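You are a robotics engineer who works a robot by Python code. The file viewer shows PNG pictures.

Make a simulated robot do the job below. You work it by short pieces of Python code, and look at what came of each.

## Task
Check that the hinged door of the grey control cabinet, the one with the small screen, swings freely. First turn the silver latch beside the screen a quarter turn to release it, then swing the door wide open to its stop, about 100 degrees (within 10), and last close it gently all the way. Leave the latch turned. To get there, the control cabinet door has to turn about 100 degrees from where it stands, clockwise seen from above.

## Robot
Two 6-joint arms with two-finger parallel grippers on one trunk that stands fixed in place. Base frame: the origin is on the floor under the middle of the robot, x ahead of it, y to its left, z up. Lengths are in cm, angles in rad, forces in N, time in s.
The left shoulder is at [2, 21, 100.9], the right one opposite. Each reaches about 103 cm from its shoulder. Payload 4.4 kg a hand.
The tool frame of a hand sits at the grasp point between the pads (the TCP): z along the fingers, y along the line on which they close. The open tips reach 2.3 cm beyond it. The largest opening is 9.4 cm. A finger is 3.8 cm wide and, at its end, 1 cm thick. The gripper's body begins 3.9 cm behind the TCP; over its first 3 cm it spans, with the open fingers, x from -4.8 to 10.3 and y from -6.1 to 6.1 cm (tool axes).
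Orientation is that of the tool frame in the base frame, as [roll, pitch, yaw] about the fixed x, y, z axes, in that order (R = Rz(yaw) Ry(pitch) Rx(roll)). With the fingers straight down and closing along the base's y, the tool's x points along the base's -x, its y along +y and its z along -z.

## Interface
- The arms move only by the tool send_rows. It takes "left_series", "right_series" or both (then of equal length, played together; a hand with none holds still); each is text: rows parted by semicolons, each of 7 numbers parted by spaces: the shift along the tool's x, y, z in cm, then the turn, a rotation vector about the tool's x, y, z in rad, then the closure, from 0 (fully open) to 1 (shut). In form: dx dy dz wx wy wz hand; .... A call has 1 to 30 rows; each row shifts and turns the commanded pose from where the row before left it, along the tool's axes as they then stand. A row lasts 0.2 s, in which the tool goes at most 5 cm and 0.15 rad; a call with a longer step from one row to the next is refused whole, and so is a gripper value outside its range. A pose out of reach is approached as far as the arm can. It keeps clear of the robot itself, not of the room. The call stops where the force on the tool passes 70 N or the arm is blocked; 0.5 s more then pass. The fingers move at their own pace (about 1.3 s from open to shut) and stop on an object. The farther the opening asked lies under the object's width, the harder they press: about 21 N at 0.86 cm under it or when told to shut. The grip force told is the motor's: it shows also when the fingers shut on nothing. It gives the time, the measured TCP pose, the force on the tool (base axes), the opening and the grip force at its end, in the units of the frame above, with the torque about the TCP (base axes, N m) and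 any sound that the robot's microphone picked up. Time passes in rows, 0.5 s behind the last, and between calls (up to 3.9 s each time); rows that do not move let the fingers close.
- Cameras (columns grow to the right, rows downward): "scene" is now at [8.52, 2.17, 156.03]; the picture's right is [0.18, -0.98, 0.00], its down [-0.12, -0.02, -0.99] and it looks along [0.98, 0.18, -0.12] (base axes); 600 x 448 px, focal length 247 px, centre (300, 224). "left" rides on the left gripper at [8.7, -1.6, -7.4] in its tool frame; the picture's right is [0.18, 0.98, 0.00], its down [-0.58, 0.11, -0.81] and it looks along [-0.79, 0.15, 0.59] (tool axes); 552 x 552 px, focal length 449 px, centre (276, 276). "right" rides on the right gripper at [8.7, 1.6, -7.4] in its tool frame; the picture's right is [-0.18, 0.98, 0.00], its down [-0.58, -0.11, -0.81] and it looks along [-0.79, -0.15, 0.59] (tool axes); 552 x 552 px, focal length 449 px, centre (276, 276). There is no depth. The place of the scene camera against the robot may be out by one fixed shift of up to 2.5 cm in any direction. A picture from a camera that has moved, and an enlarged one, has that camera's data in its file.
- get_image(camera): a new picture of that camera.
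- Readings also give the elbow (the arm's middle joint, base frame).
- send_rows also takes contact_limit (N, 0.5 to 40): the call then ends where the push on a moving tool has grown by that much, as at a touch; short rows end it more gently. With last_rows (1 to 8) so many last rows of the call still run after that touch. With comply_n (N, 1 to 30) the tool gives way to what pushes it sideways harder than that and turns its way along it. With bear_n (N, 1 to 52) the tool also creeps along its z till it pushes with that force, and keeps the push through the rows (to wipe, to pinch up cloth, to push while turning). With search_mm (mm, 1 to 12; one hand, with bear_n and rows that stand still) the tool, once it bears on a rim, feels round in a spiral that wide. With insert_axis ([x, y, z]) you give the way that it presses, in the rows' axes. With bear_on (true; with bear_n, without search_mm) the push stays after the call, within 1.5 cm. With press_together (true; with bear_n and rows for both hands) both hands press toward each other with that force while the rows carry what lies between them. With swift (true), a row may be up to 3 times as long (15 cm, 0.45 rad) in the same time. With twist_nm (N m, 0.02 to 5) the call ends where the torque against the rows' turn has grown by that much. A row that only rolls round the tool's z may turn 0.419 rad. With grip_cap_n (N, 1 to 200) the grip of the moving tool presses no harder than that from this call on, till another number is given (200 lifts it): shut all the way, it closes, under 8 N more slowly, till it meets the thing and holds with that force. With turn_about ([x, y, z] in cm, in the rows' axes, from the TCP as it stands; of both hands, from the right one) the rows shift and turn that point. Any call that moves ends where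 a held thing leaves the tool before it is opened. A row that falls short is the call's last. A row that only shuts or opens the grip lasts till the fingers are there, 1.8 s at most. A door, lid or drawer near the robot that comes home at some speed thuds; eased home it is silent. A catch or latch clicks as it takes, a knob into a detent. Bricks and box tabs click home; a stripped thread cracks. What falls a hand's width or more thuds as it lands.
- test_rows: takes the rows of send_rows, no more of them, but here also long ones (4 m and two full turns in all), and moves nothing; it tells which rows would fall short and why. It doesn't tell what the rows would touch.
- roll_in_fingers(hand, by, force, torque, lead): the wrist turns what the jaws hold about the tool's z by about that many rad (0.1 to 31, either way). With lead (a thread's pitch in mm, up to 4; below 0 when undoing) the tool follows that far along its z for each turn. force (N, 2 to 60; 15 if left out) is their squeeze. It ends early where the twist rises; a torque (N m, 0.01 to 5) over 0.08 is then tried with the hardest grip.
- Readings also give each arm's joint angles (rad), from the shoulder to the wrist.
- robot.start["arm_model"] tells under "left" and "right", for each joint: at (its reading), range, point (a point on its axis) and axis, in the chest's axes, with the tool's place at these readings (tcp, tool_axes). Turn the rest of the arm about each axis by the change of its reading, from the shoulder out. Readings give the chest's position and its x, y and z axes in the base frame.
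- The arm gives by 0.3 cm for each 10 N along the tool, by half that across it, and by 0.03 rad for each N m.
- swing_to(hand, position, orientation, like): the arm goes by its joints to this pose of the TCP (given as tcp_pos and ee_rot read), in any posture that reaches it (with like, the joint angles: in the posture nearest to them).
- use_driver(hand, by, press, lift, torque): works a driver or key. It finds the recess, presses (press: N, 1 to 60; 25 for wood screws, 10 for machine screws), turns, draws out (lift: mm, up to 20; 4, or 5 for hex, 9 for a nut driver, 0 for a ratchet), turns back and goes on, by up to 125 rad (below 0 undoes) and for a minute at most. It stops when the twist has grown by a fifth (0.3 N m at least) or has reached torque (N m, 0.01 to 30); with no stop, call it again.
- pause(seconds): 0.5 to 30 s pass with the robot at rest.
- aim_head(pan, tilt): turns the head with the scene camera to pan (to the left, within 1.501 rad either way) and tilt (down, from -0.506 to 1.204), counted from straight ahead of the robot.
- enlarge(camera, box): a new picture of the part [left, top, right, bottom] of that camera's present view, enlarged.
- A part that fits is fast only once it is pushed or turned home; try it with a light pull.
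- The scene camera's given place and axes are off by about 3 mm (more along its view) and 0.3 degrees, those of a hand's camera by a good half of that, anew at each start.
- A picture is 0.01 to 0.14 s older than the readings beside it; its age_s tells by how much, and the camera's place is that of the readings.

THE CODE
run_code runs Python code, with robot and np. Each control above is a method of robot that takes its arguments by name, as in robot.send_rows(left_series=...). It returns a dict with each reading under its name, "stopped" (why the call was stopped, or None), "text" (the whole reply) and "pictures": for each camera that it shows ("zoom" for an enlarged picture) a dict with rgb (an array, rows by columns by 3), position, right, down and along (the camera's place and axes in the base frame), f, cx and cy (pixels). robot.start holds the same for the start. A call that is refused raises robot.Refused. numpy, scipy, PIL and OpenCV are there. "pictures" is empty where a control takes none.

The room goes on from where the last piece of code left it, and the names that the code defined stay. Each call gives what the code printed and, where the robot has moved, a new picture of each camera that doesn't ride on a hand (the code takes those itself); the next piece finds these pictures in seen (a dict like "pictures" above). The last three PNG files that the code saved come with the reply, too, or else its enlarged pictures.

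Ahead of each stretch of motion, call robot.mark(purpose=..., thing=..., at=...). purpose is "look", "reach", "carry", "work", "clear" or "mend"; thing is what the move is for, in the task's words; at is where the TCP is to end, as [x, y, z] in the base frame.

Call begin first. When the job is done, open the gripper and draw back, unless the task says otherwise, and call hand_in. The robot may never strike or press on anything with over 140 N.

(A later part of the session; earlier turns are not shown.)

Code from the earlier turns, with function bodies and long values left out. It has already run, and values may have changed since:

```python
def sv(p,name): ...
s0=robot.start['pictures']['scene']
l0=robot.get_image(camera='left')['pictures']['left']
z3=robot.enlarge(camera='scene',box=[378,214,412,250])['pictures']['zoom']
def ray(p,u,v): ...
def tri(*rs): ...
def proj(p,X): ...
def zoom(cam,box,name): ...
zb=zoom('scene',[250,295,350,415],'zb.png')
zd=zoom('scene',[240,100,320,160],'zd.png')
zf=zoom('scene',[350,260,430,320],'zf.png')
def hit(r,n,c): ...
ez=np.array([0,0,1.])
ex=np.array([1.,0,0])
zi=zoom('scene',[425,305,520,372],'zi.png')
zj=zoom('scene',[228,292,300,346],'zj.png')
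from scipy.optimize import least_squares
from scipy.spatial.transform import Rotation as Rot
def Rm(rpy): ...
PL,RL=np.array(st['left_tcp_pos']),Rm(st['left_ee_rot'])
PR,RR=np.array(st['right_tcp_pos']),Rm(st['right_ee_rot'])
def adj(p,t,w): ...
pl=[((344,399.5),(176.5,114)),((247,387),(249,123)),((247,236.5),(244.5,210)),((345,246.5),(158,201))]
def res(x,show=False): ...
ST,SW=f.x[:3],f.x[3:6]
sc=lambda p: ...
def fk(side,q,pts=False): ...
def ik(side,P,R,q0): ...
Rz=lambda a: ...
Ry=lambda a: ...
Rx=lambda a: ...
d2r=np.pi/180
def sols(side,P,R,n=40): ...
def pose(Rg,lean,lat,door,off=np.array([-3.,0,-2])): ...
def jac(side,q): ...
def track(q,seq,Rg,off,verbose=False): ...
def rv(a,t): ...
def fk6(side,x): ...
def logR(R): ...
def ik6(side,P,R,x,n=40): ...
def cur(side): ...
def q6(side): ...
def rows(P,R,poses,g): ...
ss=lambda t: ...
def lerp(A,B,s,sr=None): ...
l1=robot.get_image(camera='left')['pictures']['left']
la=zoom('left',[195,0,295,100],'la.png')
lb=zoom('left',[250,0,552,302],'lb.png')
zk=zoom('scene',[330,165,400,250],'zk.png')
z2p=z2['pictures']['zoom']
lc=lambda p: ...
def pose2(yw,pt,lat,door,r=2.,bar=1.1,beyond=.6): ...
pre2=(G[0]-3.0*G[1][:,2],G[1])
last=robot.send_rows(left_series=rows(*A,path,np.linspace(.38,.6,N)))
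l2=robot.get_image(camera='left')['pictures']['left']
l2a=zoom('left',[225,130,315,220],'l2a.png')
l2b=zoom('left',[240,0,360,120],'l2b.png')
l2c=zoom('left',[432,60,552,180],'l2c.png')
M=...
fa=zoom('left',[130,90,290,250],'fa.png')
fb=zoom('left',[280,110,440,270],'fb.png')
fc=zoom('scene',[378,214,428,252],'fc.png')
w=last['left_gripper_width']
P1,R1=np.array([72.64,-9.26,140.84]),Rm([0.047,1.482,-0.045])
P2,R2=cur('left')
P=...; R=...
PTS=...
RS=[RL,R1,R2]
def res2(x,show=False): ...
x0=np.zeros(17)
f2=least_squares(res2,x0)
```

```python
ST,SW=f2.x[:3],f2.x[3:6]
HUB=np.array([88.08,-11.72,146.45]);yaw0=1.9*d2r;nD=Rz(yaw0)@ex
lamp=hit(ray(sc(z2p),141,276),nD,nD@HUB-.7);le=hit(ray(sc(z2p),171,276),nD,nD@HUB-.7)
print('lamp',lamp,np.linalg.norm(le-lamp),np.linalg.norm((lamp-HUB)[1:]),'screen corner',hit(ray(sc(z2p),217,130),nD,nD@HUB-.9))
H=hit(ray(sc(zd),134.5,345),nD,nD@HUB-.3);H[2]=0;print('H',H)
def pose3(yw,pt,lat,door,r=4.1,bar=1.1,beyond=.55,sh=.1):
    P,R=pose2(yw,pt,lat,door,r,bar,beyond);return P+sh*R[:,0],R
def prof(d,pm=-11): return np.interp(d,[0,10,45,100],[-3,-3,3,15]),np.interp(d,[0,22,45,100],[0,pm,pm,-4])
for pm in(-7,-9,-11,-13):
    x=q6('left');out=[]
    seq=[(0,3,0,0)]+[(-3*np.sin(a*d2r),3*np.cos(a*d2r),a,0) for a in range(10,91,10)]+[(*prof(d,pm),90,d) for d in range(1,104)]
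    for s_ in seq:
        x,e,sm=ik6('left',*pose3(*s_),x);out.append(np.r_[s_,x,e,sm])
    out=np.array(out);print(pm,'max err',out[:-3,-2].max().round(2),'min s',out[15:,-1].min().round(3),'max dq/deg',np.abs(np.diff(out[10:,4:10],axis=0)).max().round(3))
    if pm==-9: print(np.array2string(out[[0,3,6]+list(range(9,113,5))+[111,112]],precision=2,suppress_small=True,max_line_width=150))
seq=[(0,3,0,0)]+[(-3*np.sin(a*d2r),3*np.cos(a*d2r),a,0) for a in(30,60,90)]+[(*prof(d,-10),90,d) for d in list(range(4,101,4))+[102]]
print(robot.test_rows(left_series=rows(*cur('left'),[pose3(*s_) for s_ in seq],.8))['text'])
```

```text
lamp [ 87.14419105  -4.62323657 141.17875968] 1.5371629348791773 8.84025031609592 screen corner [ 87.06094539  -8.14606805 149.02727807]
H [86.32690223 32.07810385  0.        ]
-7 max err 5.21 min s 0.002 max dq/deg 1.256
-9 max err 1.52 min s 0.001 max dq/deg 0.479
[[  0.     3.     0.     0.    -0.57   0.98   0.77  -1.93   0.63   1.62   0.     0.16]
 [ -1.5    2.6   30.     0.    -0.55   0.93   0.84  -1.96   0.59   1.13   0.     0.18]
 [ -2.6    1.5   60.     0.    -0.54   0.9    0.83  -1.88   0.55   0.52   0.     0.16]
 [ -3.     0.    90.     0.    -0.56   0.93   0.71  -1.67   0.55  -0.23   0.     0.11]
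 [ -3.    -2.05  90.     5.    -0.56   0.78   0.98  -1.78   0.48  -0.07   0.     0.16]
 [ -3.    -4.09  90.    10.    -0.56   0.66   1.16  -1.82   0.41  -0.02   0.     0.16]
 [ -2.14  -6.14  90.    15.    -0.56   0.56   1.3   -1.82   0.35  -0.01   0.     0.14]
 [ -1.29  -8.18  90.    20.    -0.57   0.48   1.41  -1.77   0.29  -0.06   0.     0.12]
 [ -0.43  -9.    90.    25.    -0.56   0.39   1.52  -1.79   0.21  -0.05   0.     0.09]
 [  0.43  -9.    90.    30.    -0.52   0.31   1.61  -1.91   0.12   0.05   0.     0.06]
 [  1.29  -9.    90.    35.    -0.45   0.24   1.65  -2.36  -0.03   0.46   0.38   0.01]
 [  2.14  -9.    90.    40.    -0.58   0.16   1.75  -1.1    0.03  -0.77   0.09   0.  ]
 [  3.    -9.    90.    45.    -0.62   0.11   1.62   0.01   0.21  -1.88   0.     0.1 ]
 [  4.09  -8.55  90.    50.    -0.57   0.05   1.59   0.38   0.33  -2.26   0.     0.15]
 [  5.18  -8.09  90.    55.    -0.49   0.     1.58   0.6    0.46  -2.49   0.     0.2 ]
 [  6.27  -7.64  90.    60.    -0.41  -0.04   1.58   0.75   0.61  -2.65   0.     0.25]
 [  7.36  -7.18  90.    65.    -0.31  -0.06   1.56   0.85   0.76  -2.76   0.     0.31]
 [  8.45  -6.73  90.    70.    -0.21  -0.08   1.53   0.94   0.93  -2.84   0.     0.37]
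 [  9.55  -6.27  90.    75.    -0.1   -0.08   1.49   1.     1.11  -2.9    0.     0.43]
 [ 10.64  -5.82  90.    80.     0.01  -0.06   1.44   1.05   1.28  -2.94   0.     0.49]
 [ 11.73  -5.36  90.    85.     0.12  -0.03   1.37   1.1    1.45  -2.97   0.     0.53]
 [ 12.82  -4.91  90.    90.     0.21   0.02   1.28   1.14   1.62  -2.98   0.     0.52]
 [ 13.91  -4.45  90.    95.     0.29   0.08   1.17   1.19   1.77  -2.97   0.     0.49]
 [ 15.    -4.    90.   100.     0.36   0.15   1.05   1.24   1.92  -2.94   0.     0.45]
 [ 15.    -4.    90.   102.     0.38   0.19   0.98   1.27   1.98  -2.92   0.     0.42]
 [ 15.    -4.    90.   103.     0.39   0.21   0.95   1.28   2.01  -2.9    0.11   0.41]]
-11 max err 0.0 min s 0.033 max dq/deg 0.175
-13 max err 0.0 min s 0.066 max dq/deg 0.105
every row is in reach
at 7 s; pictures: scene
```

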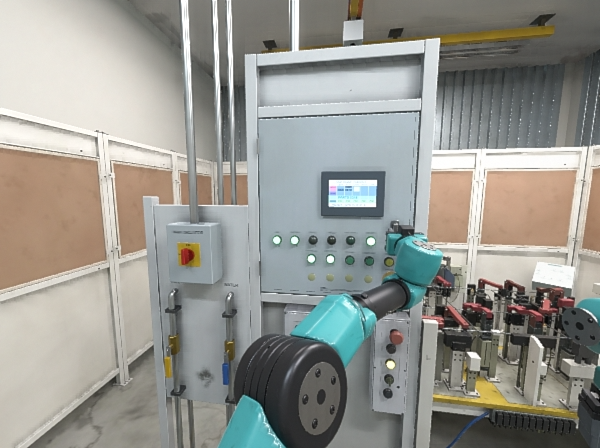

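```python
def show(r):
    print({k:r[k] for k in r if k.startswith('left') or k in('time','stopped','sound')})
    ex_=[l for l in r['text'].split('\n') if not l.startswith(('left_','right','chest','head','time'))];print(ex_)
G=pose3(0,3,0,0);A=pre2;N=8
path=[lerp(A,G,ss(i/N)) for i in range(1,N+1)]
robot.mark(purpose='reach',thing='silver latch',at=[float(v) for v in G[0]])
last=robot.send_rows(left_series=rows(*A,path,np.linspace(.62,.71,N)),contact_limit=5);CMD=G
print(G[0]);show(last)
l3=robot.get_image(camera='left')['pictures']['left'];sv(l3,'l3.png')
l3z=zoom('left',[180,70,380,270],'l3z.png')
```

```text
[ 85.2391946  -11.81423922 142.15854912]
{'stopped': None, 'time': 9.5, 'left_tcp_pos': [85.09, -11.84, 142.24], 'left_ee_rot': [-0.019, 1.514, 0.009], 'left_contact_force': [-0.9, 0.4, -0.4], 'left_moment': [-0.03, 0.02, 0.01], 'left_gripper_width': 2.7, 'left_gripper_force': 0.1, 'left_joint angles': [-0.572, 0.979, 0.0, 0.775, -1.943, 0.625, 1.628], 'left_elbow': [36.7, 7.71, 129.71], "left joints allow a turn about the tool's z of": [4.538, -1.396]}
["left joints allow a turn about the tool's z of: [4.538, -1.396]"]
at 10 s; pictures: scene, l3.png, l3z.png
```

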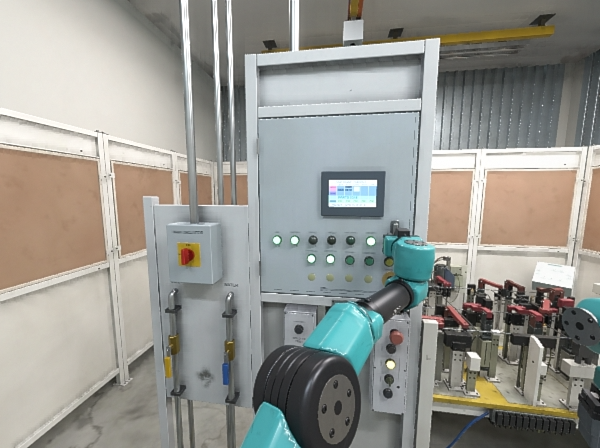

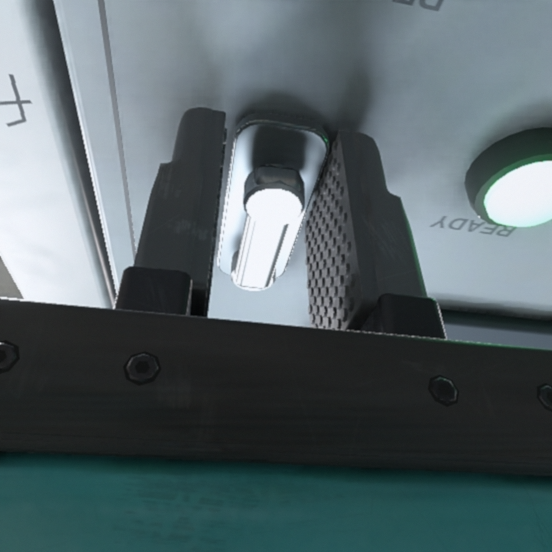

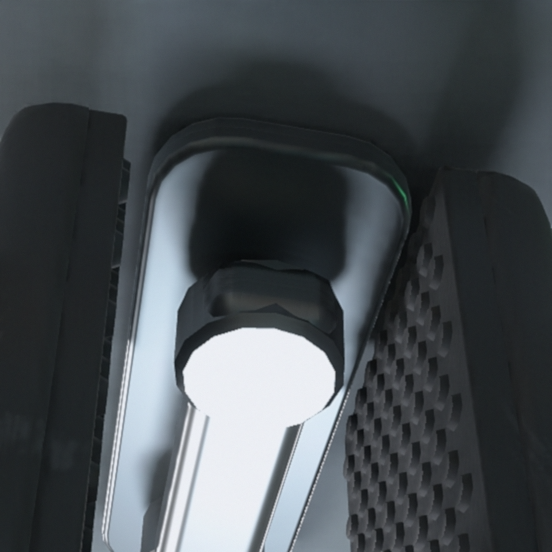

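```python
P3,R3=cur('left');TLc,WLc=f2.x[6:9],f2.x[9:12]
print(np.round(R3.T@(l3['position']-P3),2))
CAMP=R2.T@(l2['position']-P2)+TLc;CAMR=Rot.from_rotvec(WLc).as_matrix()@R2.T@np.array([l2['right'],l2['down'],l2['along']]).T
def hc(p,P=None,R=None):
    if P is None: P,R=cur('left')
    q=dict(p);q['position']=P+R@CAMP;q['right'],q['down'],q['along']=(R@CAMR).T;return q
c3=hc(l3z)
X,e=tri(ray(c3,260,378),ray(sc(z3),303,308));print(X,e,R3.T@(X-P3))
X,e=tri(ray(c3,260,378),ray(hc(l2b,P2,R2),254,416));print(X,e,R3.T@(X-P3))
X,e=tri(ray(c3,285,143),ray(sc(z3),288,367));print('plate front bottom',X,e,R3.T@(X-P3))
X,e=tri(ray(c3,287,124),ray(sc(z3),288,367));print('plate back bottom',X,e,R3.T@(X-P3))
print(proj(c3,P3+R3@[1.9,-1.46,2.3]),proj(c3,P3+R3@[1.9,1.46,2.3]))
```

```text
[ 8.75 -1.62 -7.51]
[ 86.34246839 -11.77281777 142.37313739] [0.03, 0.03] [-0.0617939   0.03198616  1.2593945 ]
[ 85.84013056 -11.91975062 141.82619619] [0.01, 0.01] [ 0.45567585 -0.10025104  0.72290999]
plate front bottom [ 87.7139565  -11.79005963 140.62862515] [0.07, 0.07] [ 1.757747   -0.02172215  2.52864079]
plate back bottom [ 87.91408808 -11.80208843 140.58109064] [0.04, 0.04] [ 1.81655888 -0.03929179  2.72533686]
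[137.99767006 117.47922289] [452.48147119 168.4329675 ]
at 10 s; pictures: none, as the robot has not moved
```

```python
last=robot.send_rows(left_series='0 0 0 0 0 0 1');show(last)
l4=robot.get_image(camera='left')['pictures']['left']
l4z=zoom('left',[180,70,380,270],'l4z.png')
```

```text
{'stopped': None, 'time': 10.3, 'left_tcp_pos': [85.17, -11.69, 142.15], 'left_ee_rot': [-0.056, 1.515, -0.027], 'left_contact_force': [-1.1, 3.8, -0.2], 'left_mean force': [-0.32, 1.88, 0.07], 'left_moment': [-0.05, 0.07, 0.08], 'left_gripper_width': 1.68, 'left_gripper_force': 21.1, 'left_joint angles': [-0.571, 0.977, 0.0, 0.777, -1.943, 0.627, 1.632], 'left_elbow': [36.7, 7.71, 129.71], "left joints allow a turn about the tool's z of": [4.538, -1.396]}
["left joints allow a turn about the tool's z of: [4.538, -1.396]"]
at 10 s; pictures: scene, l4z.png
```

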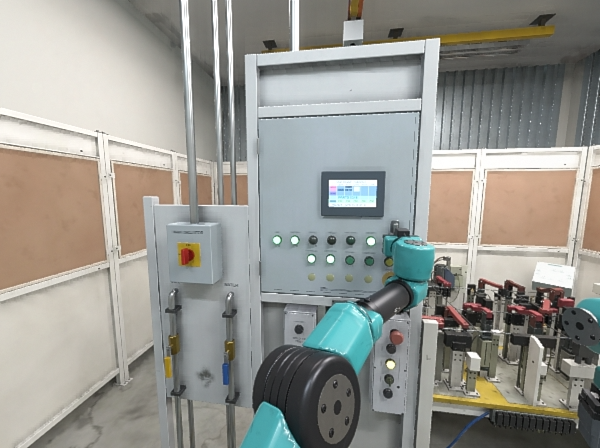

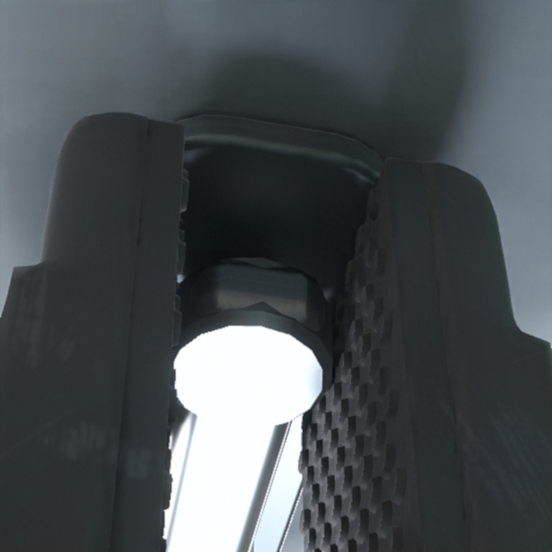

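```python
angs=[1,2.5,4.5,7,10,14,20,27,35,43,51,59,67,74,80,84.5,87.5,89,90]
lp=lambda a:pose3(-3*np.sin(a*d2r),3*np.cos(a*d2r),a,0)
path=[lp(a) for a in angs]
robot.mark(purpose='work',thing='silver latch',at=[float(v) for v in path[-1][0]])
last=robot.send_rows(left_series=rows(*CMD,path,1),contact_limit=16);show(last);print(path[-1][0])
if not last['stopped']: CMD=path[-1]
print('rolled',np.degrees(logR(G[1].T@cur('left')[1])))
l5=robot.get_image(camera='left')['pictures']['left'];sv(l5,'l5.png')
l5z=zoom('left',[180,70,380,270],'l5z.png')
s5=zoom('scene',[360,195,435,270],'s5.png')
```

```text
{'stopped': None, 'time': 14.6, 'left_tcp_pos': [84.96, -7.52, 146.36], 'left_ee_rot': [1.577, -0.005, 1.552], 'left_contact_force': [-1.6, 3.6, -5.1], 'left_moment': [0.11, 0.22, 0.0], 'left_gripper_width': 1.68, 'left_gripper_force': 21.1, 'left_joint angles': [-0.562, 0.925, 0.0, 0.721, -1.674, 0.548, -0.229], 'left_elbow': [35.68, 9.43, 131.46], "left joints allow a turn about the tool's z of": [2.793, -3.142]}
["left joints allow a turn about the tool's z of: [2.793, -3.142]"]
[ 85.09691078  -7.52514772 146.45      ]
rolled [ 4.97425696  0.28606348 90.16756885]
at 15 s; pictures: scene, l5.png, l5z.png, s5.png
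```

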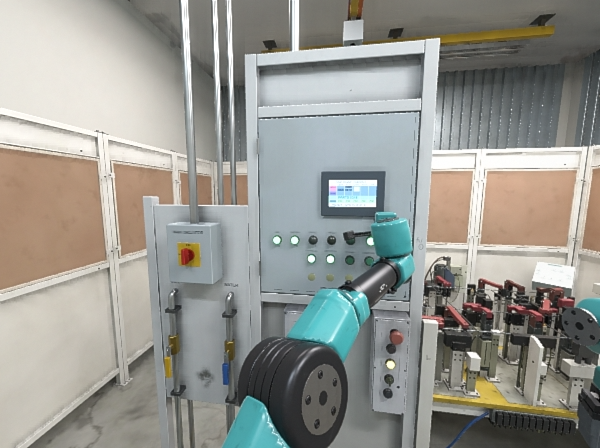

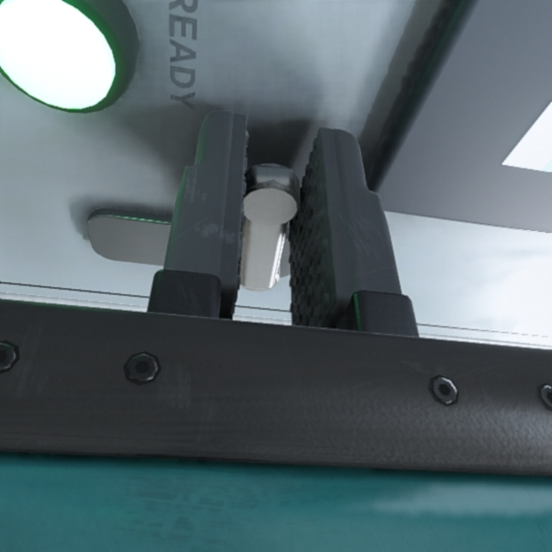

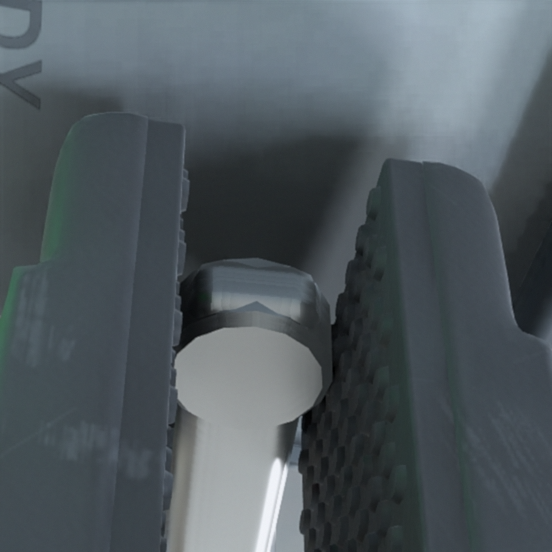

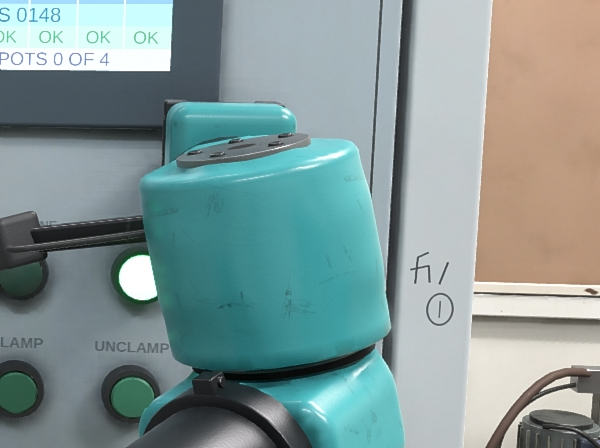

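```python
def mk(y0,y1,pm,dp,p1=-6):
    return lambda d:(-3+(y0+3)*ss(d/25)+(y1-y0)*ss((d-28)/(102-28)), pm*np.sin(min(d/dp,1)*np.pi/2)+(p1-pm)*ss((d-45)/50))
for y0 in(-6,-3,0):
  for pm in(-11,-12,-13):
    pf=mk(y0,16,pm,30);x=q6('left');out=[]
    for d in range(0,104):
        x,e,sm=ik6('left',*pose3(*pf(d),90,d),x);out.append(np.r_[d,pf(d),x,e,sm])
    out=np.array(out);print(y0,pm,'err',out[:,-2].max().round(2),'min s',out[3:,-1].min().round(3),'at',out[3:,-1].argmin()+3,'dq/deg',np.abs(np.diff(out[:,3:9],axis=0)).max().round(3),'q7min',out[:,8].min().round(3),'q6max',out[:,7].max().round(3))
```

```text
-6 -11 err 0.0 min s 0.045 at 28 dq/deg 0.136 q7min -2.976 q6max 1.999
-6 -12 err 0.0 min s 0.06 at 27 dq/deg 0.108 q7min -2.976 q6max 1.999
-6 -13 err 0.0 min s 0.075 at 26 dq/deg 0.091 q7min -2.976 q6max 1.999
-3 -11 err 0.0 min s 0.039 at 32 dq/deg 0.153 q7min -2.976 q6max 1.999
-3 -12 err 0.0 min s 0.055 at 31 dq/deg 0.117 q7min -2.976 q6max 1.999
-3 -13 err 0.0 min s 0.071 at 31 dq/deg 0.097 q7min -2.976 q6max 1.999
0 -11 err 0.0 min s 0.034 at 36 dq/deg 0.172 q7min -2.977 q6max 1.999
0 -12 err 0.0 min s 0.051 at 35 dq/deg 0.128 q7min -2.977 q6max 1.999
0 -13 err 0.0 min s 0.067 at 34 dq/deg 0.104 q7min -2.977 q6max 1.999
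at 15 s; pictures: none, as the robot has not moved
```

```python
pf=mk(-3,16,-12.5,30)
dp=lambda d:pose3(*pf(d),90,d)
LOG=[]
def report(d):
    P,R=cur('left');F=np.array(last.get('left_mean force',last['left_contact_force']));Dm=Rz(yaw0-d*d2r)
    print('door cmd',d,'F (into door, to hinge, up)',np.round(Dm.T@F,1),'M',np.round(Dm.T@np.array(last['left_moment']),2),'pos err',np.round(Dm.T@(P-CMD[0]),2),'rot err',np.round(np.degrees(Dm.T@logR(R@CMD[1].T)),2))
    LOG.append((d,P,R,F))
ds=[.2,.6]+list(np.linspace(1.25,9.4,13))+[9.8,10]
path=[dp(d) for d in ds]
robot.mark(purpose='work',thing='control cabinet door',at=[float(v) for v in dp(100)[0]])
last=robot.send_rows(left_series=rows(*CMD,path,1),contact_limit=20);show(last)
if not last['stopped']: CMD=path[-1]
report(10)
l6=robot.get_image(camera='left')['pictures']['left'];sv(l6,'l6.png')
l6z=zoom('left',[180,70,380,270],'l6z.png')
```

```text
{'stopped': None, 'time': 18.3, 'left_tcp_pos': [78.36, -6.63, 146.74], 'left_ee_rot': [1.672, 0.002, 1.38], 'left_contact_force': [0.9, 4.3, -0.7], 'left_moment': [0.0, -0.18, 0.08], 'left_gripper_width': 1.76, 'left_gripper_force': 20.9, 'left_joint angles': [-0.572, 0.667, 0.0, 1.14, -1.7, 0.426, -0.133], 'left_elbow': [28.92, 16.18, 139.02], "left joints allow a turn about the tool's z of": [2.793, -3.142]}
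["left joints allow a turn about the tool's z of: [2.793, -3.142]"]
door cmd 10 F (into door, to hinge, up) [ 0.3  4.4 -0.7] M [ 0.03 -0.18  0.08] pos err [0.1 0.1 0.1] rot err [ 0.19 -0.46  0.13]
at 18 s; pictures: scene, l6.png, l6z.png
```

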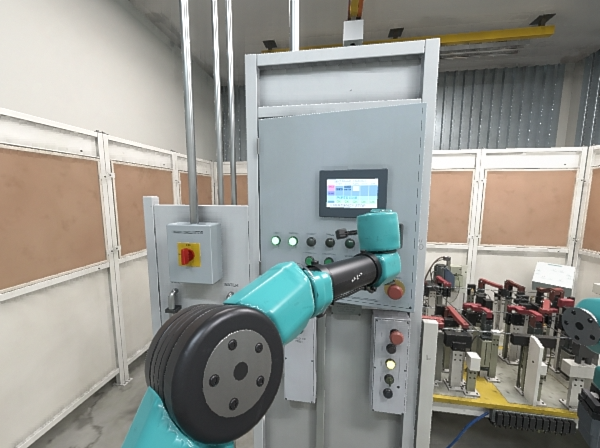

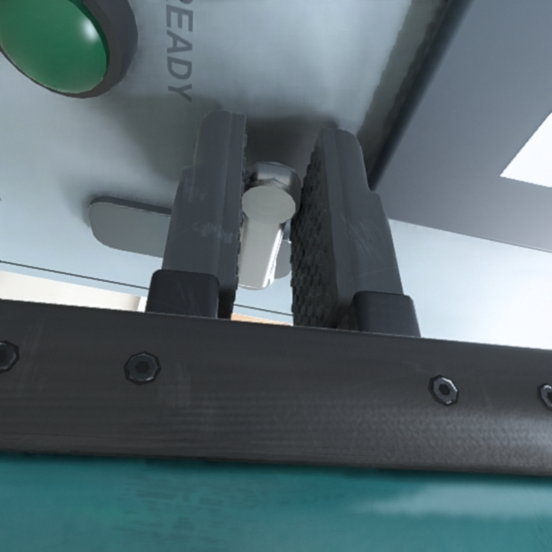

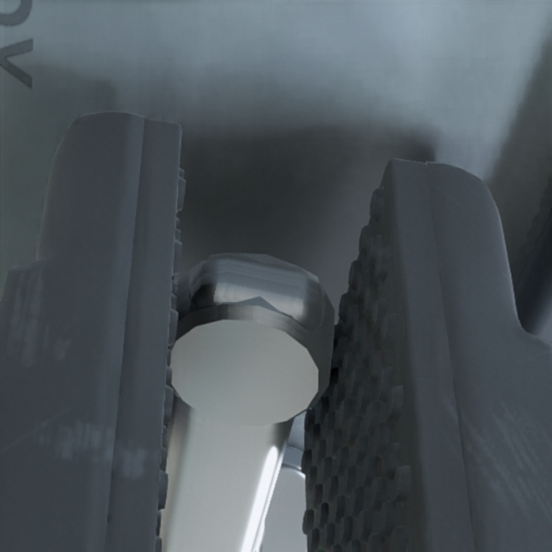

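```python
def timing(d0,d1,n,fn,x,vq=.2,vd=3.,e0=3,e1=3):
    dd=np.linspace(d0,d1,161);X=[]
    for d in dd:
        x,e,s=ik6('left',*fn(d),x);assert e<.05,(d,e);X.append(x)
    c=np.r_[0,np.cumsum(np.hypot(np.abs(np.diff(X,axis=0)).max(1)/vq,np.abs(np.diff(dd))/vd))]
    v=np.array([min(1,(i+.7)/e0,(n-i-.3)/e1) for i in range(n)]);u=np.cumsum(v)/v.sum()
    return np.interp(u*c[-1],c,dd)
dp=lambda d:pose3(*pf(d),90,d,r=4.1+.06*ss((d-10)/20))
ds=timing(10,50,28,dp,q6('left'));print(np.round(ds,1))
path=[dp(d) for d in ds];ser=rows(*CMD,path,1)
t=robot.test_rows(left_series=ser)['text'];print(t)
if t.startswith('every row'):
    last=robot.send_rows(left_series=ser);show(last)
    if not last['stopped']: CMD=path[-1]
    report(50)
    l7=robot.get_image(camera='left')['pictures']['left'];sv(l7,'l7.png')
    l7z=zoom('left',[180,70,380,270],'l7z.png')
```

```text
[10.4 11.5 13.3 15.2 17.2 19.2 21.1 23.  24.8 26.5 28.  29.5 30.8 32.
 33.1 34.2 35.4 36.5 37.8 39.1 40.5 42.  43.6 45.3 47.  48.6 49.6 50. ]
every row is in reach
{'stopped': None, 'time': 24.2, 'left_tcp_pos': [55.09, 7.62, 146.65], 'left_ee_rot': [1.785, -0.007, 0.744], 'left_contact_force': [0.7, 0.5, -0.2], 'left_moment': [-0.03, -0.13, -0.04], 'left_gripper_width': 1.8, 'left_gripper_force': 21.2, 'left_joint angles': [-0.548, 0.072, 0.0, 1.538, 0.391, 0.461, -2.279], 'left_elbow': [8.08, 33.28, 145.44], "left joints allow a turn about the tool's z of": [0.698, -5.236]}
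["left joints allow a turn about the tool's z of: [0.698, -5.236]"]
door cmd 50 F (into door, to hinge, up) [ 0.1  0.9 -0.2] M [ 0.08 -0.11 -0.04] pos err [-0.15  0.02 -0.17] rot err [ 0.19 -0.04 -0.26]
at 24 s; pictures: scene, l7.png, l7z.png
```

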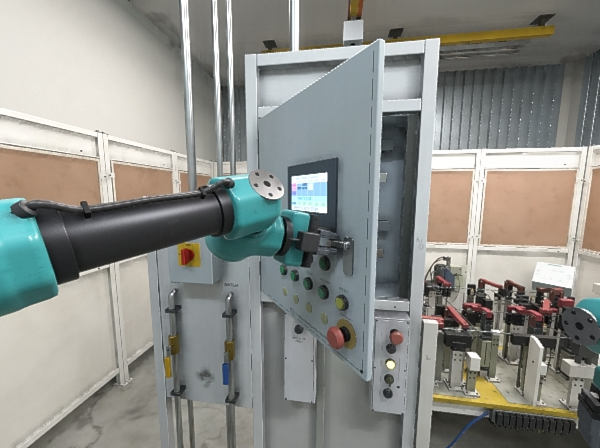

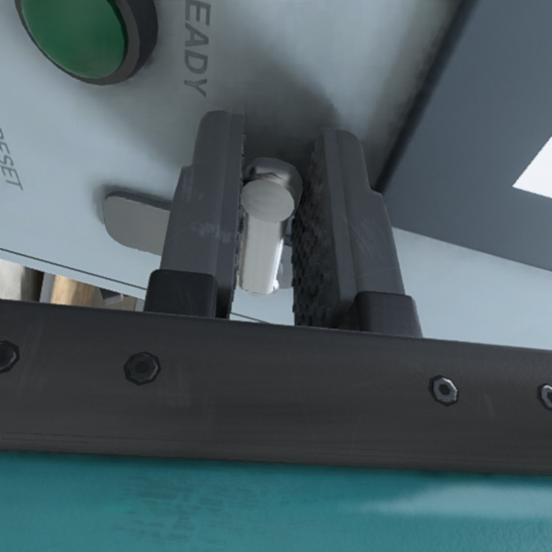

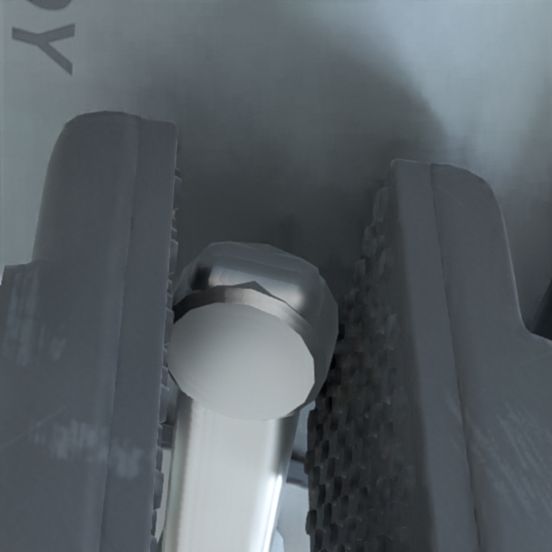

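```python
pf0=pf;pf1=mk(-3,16.5,-12.5,30,-8.5)
pf=lambda d:tuple(np.array(pf0(d))+(np.array(pf1(d))-np.array(pf0(d)))*ss((d-50)/10))
dp=lambda d:pose3(*pf(d),90,d,r=4.1+.06*ss((d-10)/20))
x=q6('left')
for d in list(range(50,100,5))+[100,101,102,103,104]:
    x,e,s=ik6('left',*dp(d),x)
    if d>80: print(d,np.round(pf(d),1),np.round(x,3),round(e,2))
ds=timing(50,94,20,dp,q6('left'));print(np.round(ds,1))
path=[dp(d) for d in ds];ser=rows(*CMD,path,1)
t=robot.test_rows(left_series=rows(*CMD,path+[dp(d) for d in(96,98,100,101,102)],1))['text'];print(t)
if t.startswith('every row'):
    last=robot.send_rows(left_series=ser);show(last)
    if not last['stopped']: CMD=path[-1]
    report(94)
    l8=robot.get_image(camera='left')['pictures']['left'];sv(l8,'l8.png')
    l8z=zoom('left',[180,70,380,270],'l8z.png')
    c=proj(sc(s0),CMD[0]);s8=zoom('scene',[int(c[0]-40),int(c[1]-40),int(c[0]+60),int(c[1]+40)],'s8.png')
```

```text
85 [13.9 -8.9] [ 0.084 -0.042  1.36   1.019  1.414 -2.941] 0.0
90 [15.1 -8.6] [ 0.181  0.004  1.273  1.066  1.577 -2.965] 0.0
95 [16.  -8.5] [ 0.264  0.066  1.161  1.11   1.739 -2.969] 0.0
100 [16.5 -8.5] [ 0.334  0.146  1.021  1.16   1.9   -2.95 ] 0.0
101 [16.5 -8.5] [ 0.346  0.164  0.988  1.173  1.932 -2.942] 0.0
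102 [16.5 -8.5] [ 0.358  0.184  0.954  1.186  1.965 -2.933] 0.0
103 [16.5 -8.5] [ 0.37   0.204  0.918  1.2    1.997 -2.922] 0.0
104 [16.5 -8.5] [ 0.381  0.225  0.881  1.216  2.007 -2.909] 0.75
[50.6 51.9 54.2 56.7 59.3 61.9 64.5 67.1 69.7 72.2 74.7 77.3 79.8 82.3
 84.8 87.3 89.7 92.  93.4 94. ]
every row is in reach
{'stopped': None, 'time': 28.5, 'left_tcp_pos': [46.42, 36.23, 146.75], 'left_ee_rot': [1.719, -0.048, 0.226], 'left_contact_force': [-2.5, -0.2, -1.9], 'left_moment': [-0.01, -0.01, 0.02], 'left_gripper_width': 1.77, 'left_gripper_force': 21.1, 'left_joint angles': [0.251, 0.058, 0.0, 1.175, 1.105, 1.717, -2.972], 'left_elbow': [8.66, 38.43, 143.99], "left joints allow a turn about the tool's z of": [0.0, -5.934]}
["left joints allow a turn about the tool's z of: [0.0, -5.934]"]
door cmd 94 F (into door, to hinge, up) [ 0.3 -2.5 -1.9] M [ 0.01 -0.01  0.02] pos err [-0.2   0.02  0.04] rot err [ 0.36  0.08 -0.46]
at 28 s; pictures: scene, l8.png, l8z.png, s8.png
```

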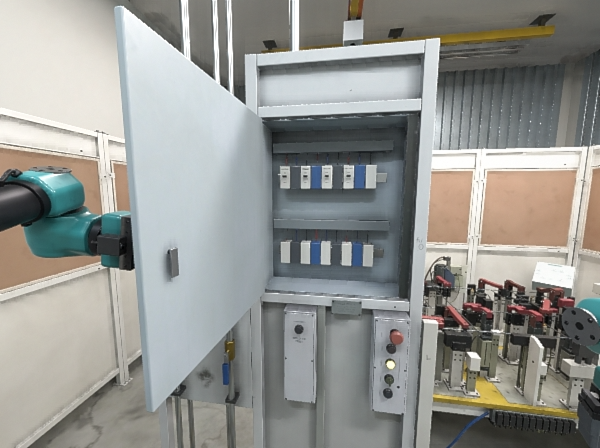

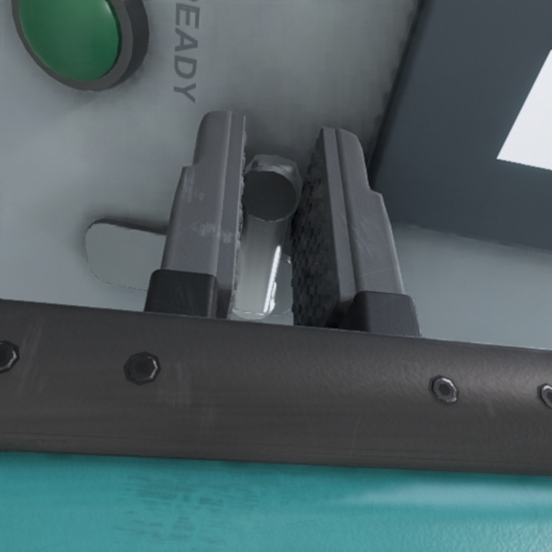

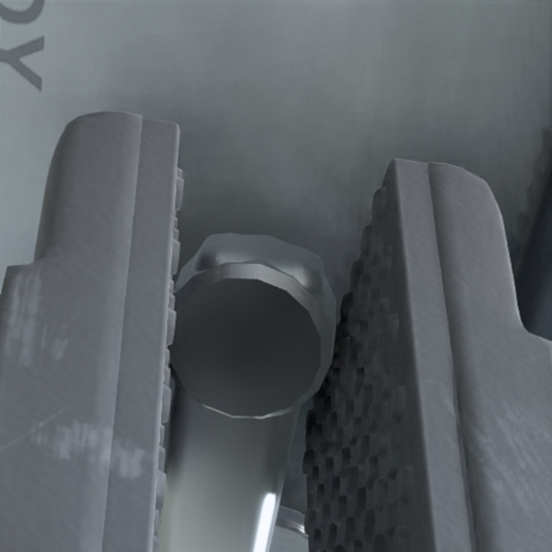

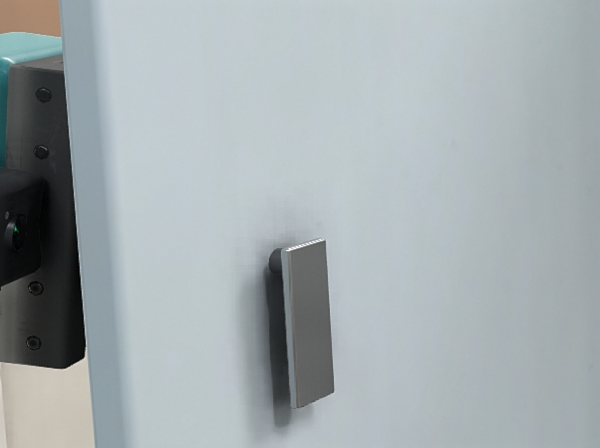

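```python
ds=[94.25,94.8,95.45,96.1,96.75,97.35,97.9,98.35,98.7,99.0]+list(99+.19*np.arange(1,21))
path=[dp(d) for d in ds]
last=robot.send_rows(left_series=rows(*CMD,path,1),contact_limit=4);show(last)
def door_angle(P,R):
    K=P+R@np.array([-.1,0,1.75]);K0=dp(0)[0]+dp(0)[1]@np.array([-.1,0,1.75])
    a=np.degrees(np.arctan2(*(K0-H)[1::-1])-np.arctan2(*(K-H)[1::-1]));return (a+180)%360-180
da=door_angle(*cur('left'));print('door by hand',da)
CMD=dp(da) if last['stopped'] else path[-1]
report(da)
l9=robot.get_image(camera='left')['pictures']['left']
l9z=zoom('left',[180,70,380,270],'l9z.png')
s9=zoom('scene',[90,360,190,440],'s9.png')
```

```text
{'stopped': "stopped in row 6 (left hand): the force on the tool changed by as much as was asked; the commanded pose now lies on the row's line, as far along as the tool got", 'time': 30.2, 'left_tcp_pos': [46.59, 37.84, 146.85], 'left_ee_rot': [1.717, -0.039, 0.187], 'left_contact_force': [-1.9, -0.5, -5.5], 'left_moment': [-0.03, 0.11, 0.0], 'left_gripper_width': 1.77, 'left_gripper_force': 20.7, 'left_joint angles': [0.288, 0.096, 0.0, 1.11, 1.129, 1.799, -2.962], 'left_elbow': [10.19, 38.94, 143.33], "left joints allow a turn about the tool's z of": [0.0, -5.934]}
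["left joints allow a turn about the tool's z of: [0.0, -5.934]", "stopped in row 6 (left hand): the force on the tool changed by as much as was asked; the commanded pose now lies on the row's line, as far along as the tool got"]
door by hand 96.59159963923571
door cmd 96.59159963923571 F (into door, to hinge, up) [ 0.7 -1.9 -5.5] M [-0.11 -0.04  0.  ] pos err [-0.   -0.02  0.14] rot err [-0.16 -0.18 -0.44]
at 30 s; pictures: scene, l9z.png, s9.png
```

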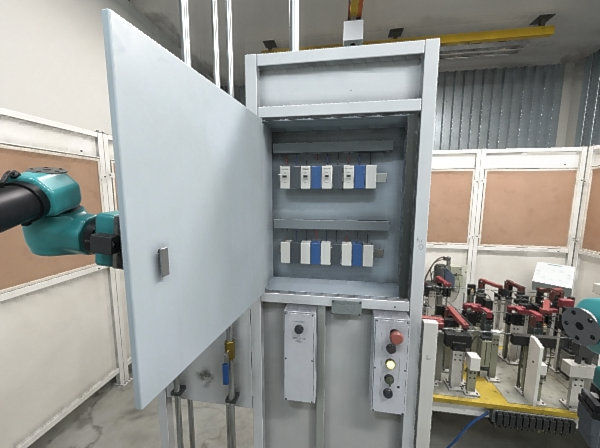

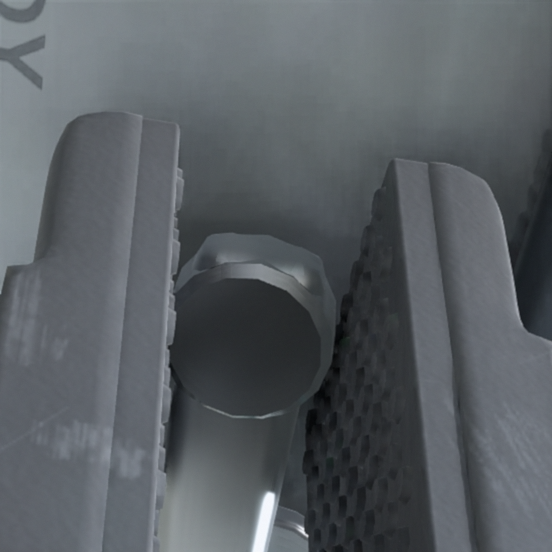

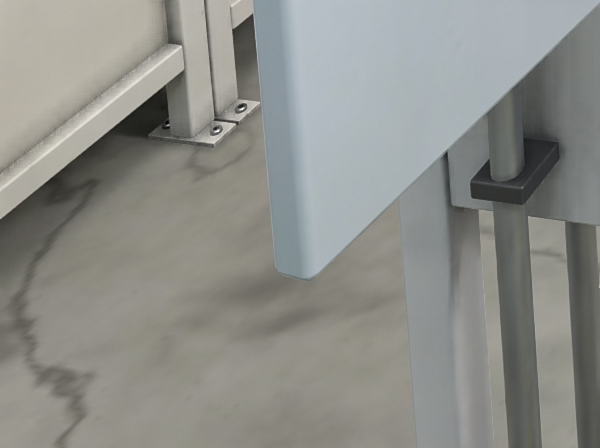

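```python
dp_=dp
ds=[96.85,97.3,97.8,98.25,98.65,99.0]+list(99+.19*np.arange(1,21))
dz=np.array([0,0,-.04])
dp=lambda d:(dp_(d)[0]+dz*ss((d-60)/36),dp_(d)[1])
path=[dp(d) for d in ds]
last=robot.send_rows(left_series=rows(*CMD,path,1),contact_limit=7);show(last)
da=door_angle(*cur('left'));print('door by hand',da)
CMD=dp(da) if last['stopped'] else path[-1]
report(da)
l10z=zoom('left',[180,70,380,270],'l10z.png')
s10=zoom('scene',[80,360,180,440],'s10.png')
```

```text
{'stopped': "stopped in row 15 (left hand): the force on the tool changed by as much as was asked; the commanded pose now lies on the row's line, as far along as the tool got", 'time': 33.7, 'left_tcp_pos': [46.99, 40.42, 146.83], 'left_ee_rot': [1.719, -0.039, 0.126], 'left_contact_force': [0.1, 0.0, 1.1], 'left_moment': [-0.04, -0.02, -0.02], 'left_gripper_width': 1.77, 'left_gripper_force': 21.2, 'left_joint angles': [0.337, 0.159, 0.0, 0.997, 1.169, 1.922, -2.937], 'left_elbow': [12.58, 40.14, 142.27], "left joints allow a turn about the tool's z of": [0.0, -5.934]}
["left joints allow a turn about the tool's z of: [0.0, -5.934]", "stopped in row 15 (left hand): the force on the tool changed by as much as was asked; the commanded pose now lies on the row's line, as far along as the tool got"]
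door by hand 100.32077498299469
door cmd 100.32077498299469 F (into door, to hinge, up) [-0.   0.1  1.1] M [ 0.03 -0.04 -0.02] pos err [-0.   -0.07  0.16] rot err [-0.23 -0.08 -0.46]
at 34 s; pictures: scene, l10z.png, s10.png
```

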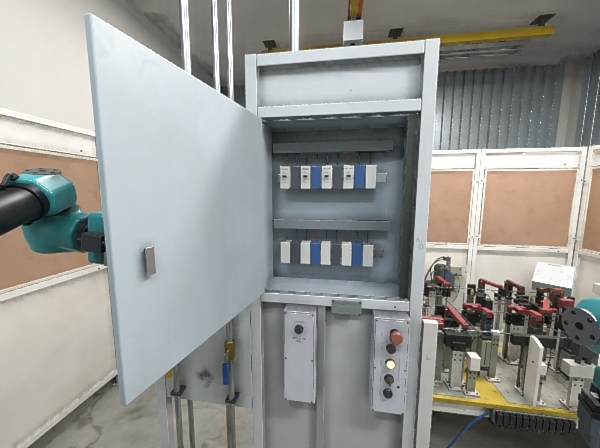

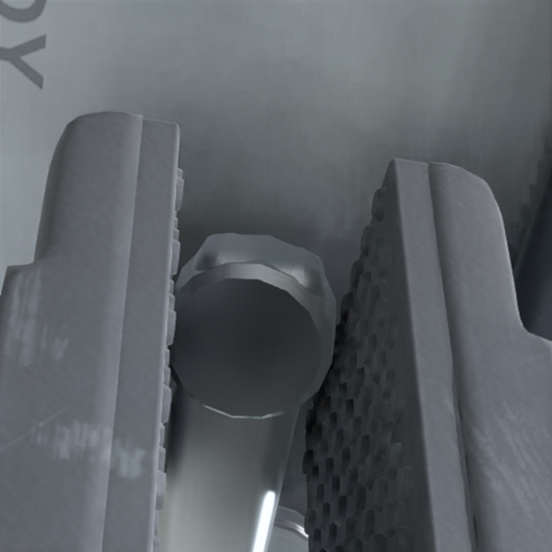

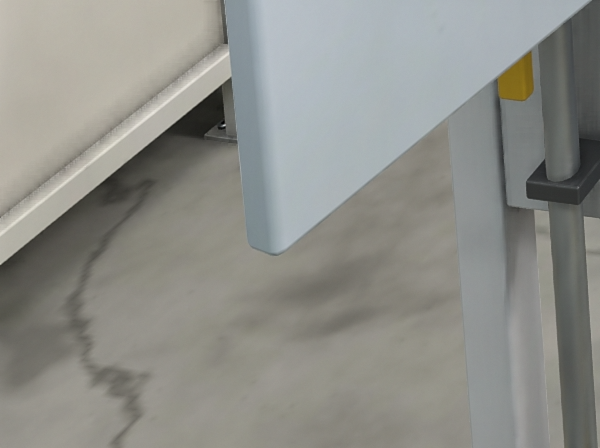

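```python
BRr=ray(sc(zf),438,303);C0=hit(BRr,nD,nD@HUB);C1=hit(ray(sc(s10),248,245),ez,C0[2])
ang=lambda K:np.degrees(np.arctan2(*(K-H)[1::-1]))
print(C0,C1,np.linalg.norm((C0-H)[:2]),np.linalg.norm((C1-H)[:2]),'door by picture',(ang(C0)-ang(C1))%360)
path=[dp(da+k) for k in(.1,.2,.3)]
last=robot.send_rows(left_series=rows(*CMD,path,1));show(last);CMD=path[-1];dcur=da+.3
report(dcur);print(door_angle(*cur('left')))
s11=zoom('scene',[80,360,180,440],'s11.png')
l11z=zoom('left',[180,70,380,270],'l11z.png')
```

```text
[ 88.2581865  -17.0913642  122.02468024] [ 37.82679645  38.78819263 122.02468024] 49.207382042597736 48.9620827991825 door by picture 100.12629794162939
{'stopped': None, 'time': 34.4, 'left_tcp_pos': [46.99, 40.43, 146.83], 'left_ee_rot': [1.716, -0.043, 0.123], 'left_contact_force': [-2.8, -6.0, -1.8], 'left_moment': [-0.07, 0.18, -0.03], 'left_gripper_width': 1.77, 'left_gripper_force': 21.3, 'left_joint angles': [0.339, 0.161, 0.0, 0.997, 1.171, 1.925, -2.941], 'left_elbow': [12.88, 40.23, 142.24], "left joints allow a turn about the tool's z of": [0.0, -5.934]}
["left joints allow a turn about the tool's z of: [0.0, -5.934]"]
door cmd 100.62077498299469 F (into door, to hinge, up) [ 6.4 -1.9 -1.8] M [-0.17 -0.1  -0.03] pos err [ 0.2  -0.08  0.16] rot err [ 0.04 -0.18 -0.35]
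100.33248393145499
at 34 s; pictures: scene, s11.png, l11z.png
```

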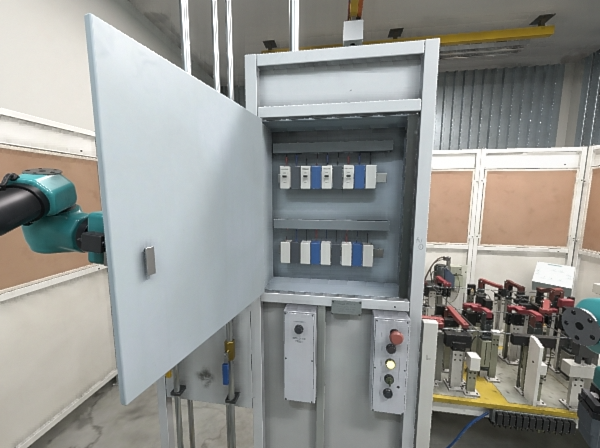

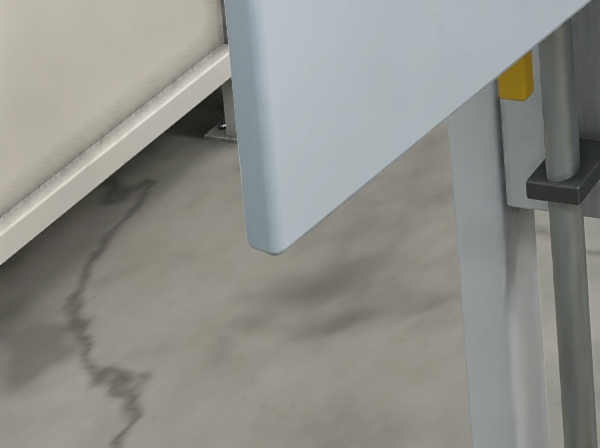

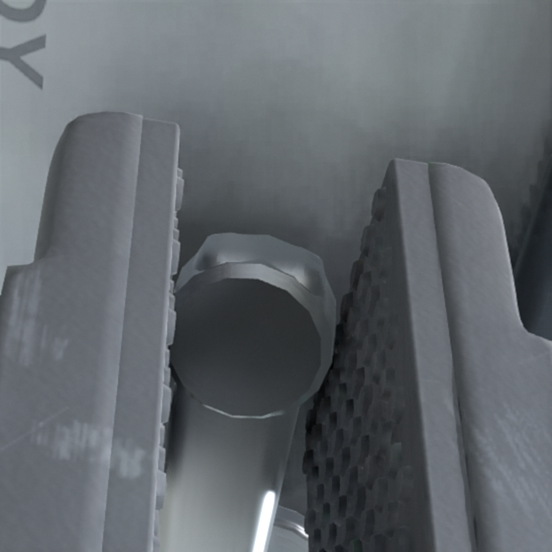

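```python
robot.mark(purpose='work',thing='control cabinet door',at=[float(v) for v in dp(0)[0]])
ds=timing(dcur,42,27,dp,q6('left'));print(np.round(ds,1))
path=[dp(d) for d in ds];ser=rows(*CMD,path,1)
t=robot.test_rows(left_series=ser)['text'];print(t)
if t.startswith('every row'):
    last=robot.send_rows(left_series=ser);show(last)
    if not last['stopped']: CMD=path[-1]
    report(42)
    l12=robot.get_image(camera='left')['pictures']['left'];sv(l12,'l12.png')
    l12z=zoom('left',[180,70,380,270],'l12z.png')
    c=proj(sc(s0),CMD[0]);s12=zoom('scene',[int(c[0]-35),int(c[1]-30),int(c[0]+55),int(c[1]+38)],'s12.png')
```

```text
[100.1  98.7  96.5  94.1  91.7  89.2  86.8  84.4  82.   79.6  77.2  74.7
  72.3  69.8  67.4  64.9  62.4  59.8  57.3  54.8  52.4  50.1  47.8  45.5
  43.6  42.5  42. ]
every row is in reach
{'stopped': None, 'time': 40.2, 'left_tcp_pos': [58.59, 3.55, 147.01], 'left_ee_rot': [1.786, 0.002, 0.844], 'left_contact_force': [3.4, 5.0, 2.0], 'left_moment': [-0.06, 0.0, 0.19], 'left_gripper_width': 1.82, 'left_gripper_force': 20.6, 'left_joint angles': [-0.623, 0.161, 0.0, 1.534, 0.033, 0.312, -1.89], 'left_elbow': [11.24, 30.43, 145.89], "left joints allow a turn about the tool's z of": [1.047, -4.887]}
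["left joints allow a turn about the tool's z of: [1.047, -4.887]"]
door cmd 42 F (into door, to hinge, up) [-0.6  6.   2. ] M [-0.05 -0.04  0.19] pos err [-0.33 -0.15  0.18] rot err [ 0.14 -0.17 -0.38]
at 40 s; pictures: scene, l12.png, l12z.png, s12.png
```

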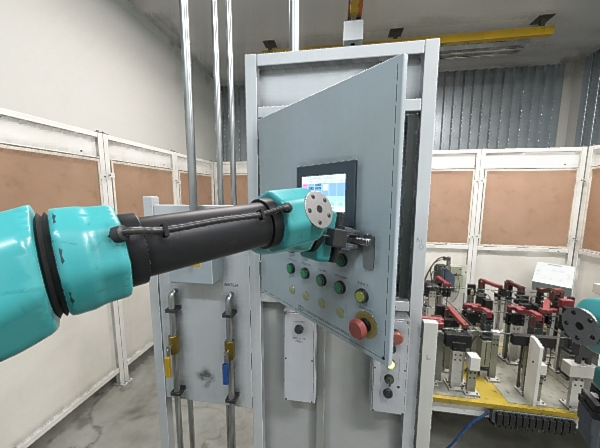

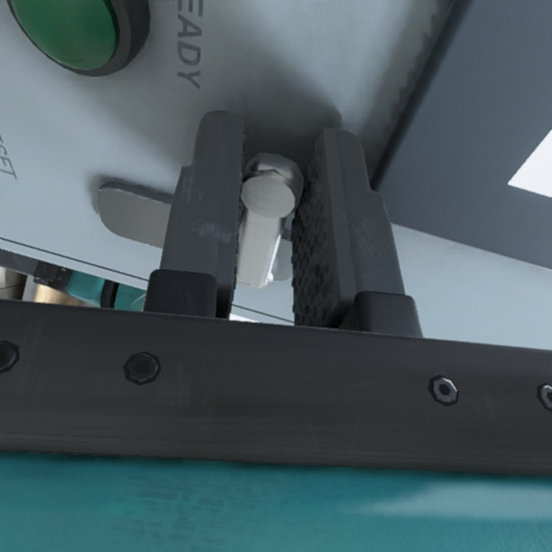

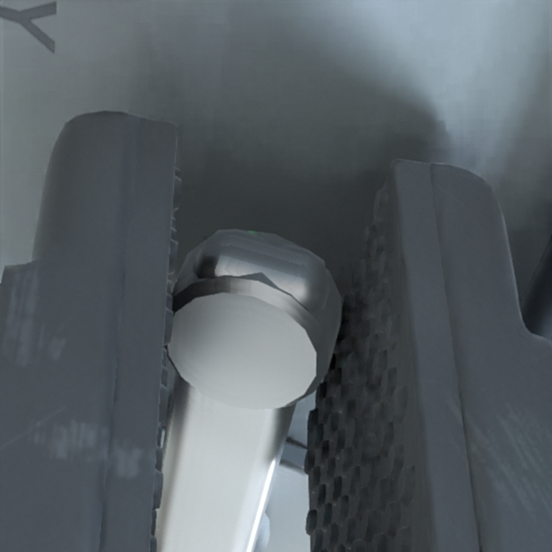

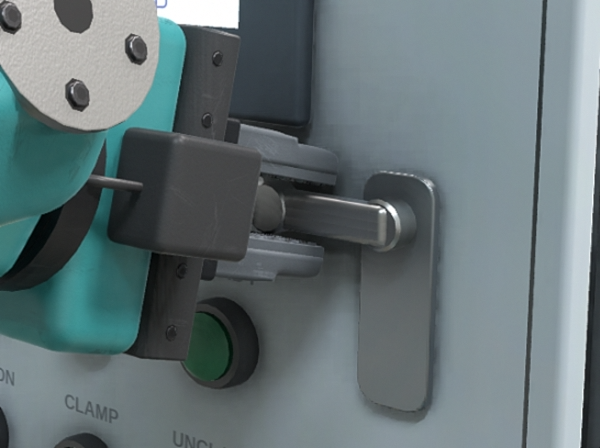

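```python
Dm=Rz(yaw0-42.1*d2r);hb=H+Rz(-42.1*d2r)@(HUB-H);n_=Dm@ex
for A_,B_ in[((284,197),(379,209)),((284,231),(378,245))]:
    a,b=[hit(ray(sc(s12),*uv),n_,n_@hb-1.45) for uv in(A_,B_)];print('lever rise deg',np.degrees(np.arcsin((a-b)[2]/np.linalg.norm(a-b))))
off_=np.array([-.25,-.12,.12]);rot_=-.5*d2r
def dpo(d,k):
    P,R=dp(d);K=P+1.75*R[:,2];R2_=Rz(rot_*k)@R;return K+Rz(yaw0-d*d2r)@off_*k-1.75*R2_[:,2],R2_
CMD=dpo(42,1)
ds=timing(42,3,29,dp,q6('left'),e1=5);print(np.round(ds,1))
path=[dpo(d,1-ss((42-d)/12)) for d in ds];ser=rows(*CMD,path,1)
t=robot.test_rows(left_series=ser)['text'];print(t)
if t.startswith('every row'):
    last=robot.send_rows(left_series=ser);show(last)
    if not last['stopped']: CMD=path[-1]
    report(3)
    l13=robot.get_image(camera='left')['pictures']['left'];sv(l13,'l13.png')
    l13z=zoom('left',[180,70,380,270],'l13z.png')
```

```text
lever rise deg -2.263948963099548
lever rise deg -2.1590700351088117
[41.7 40.8 39.6 38.3 37.  35.9 34.8 33.7 32.6 31.5 30.3 29.  27.6 26.
 24.4 22.6 20.8 18.9 17.  15.1 13.2 11.4  9.5  7.7  6.   4.7  3.8  3.2
  3. ]
every row is in reach
{'stopped': None, 'time': 46.2, 'left_tcp_pos': [82.87, -7.47, 146.54], 'left_ee_rot': [1.603, -0.005, 1.496], 'left_contact_force': [-0.2, 2.4, 1.1], 'left_moment': [-0.01, -0.04, 0.02], 'left_gripper_width': 1.7, 'left_gripper_force': 21.0, 'left_joint angles': [-0.567, 0.831, 0.0, 0.885, -1.719, 0.515, -0.152], 'left_elbow': [33.19, 11.77, 134.66], "left joints allow a turn about the tool's z of": [2.793, -3.142]}
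["left joints allow a turn about the tool's z of: [2.793, -3.142]"]
door cmd 3 F (into door, to hinge, up) [-0.2  2.4  1.1] M [-0.01 -0.04  0.02] pos err [-0.16 -0.07  0.03] rot err [ 0.38 -0.13 -0.19]
at 46 s; pictures: scene, l13.png, l13z.png
```

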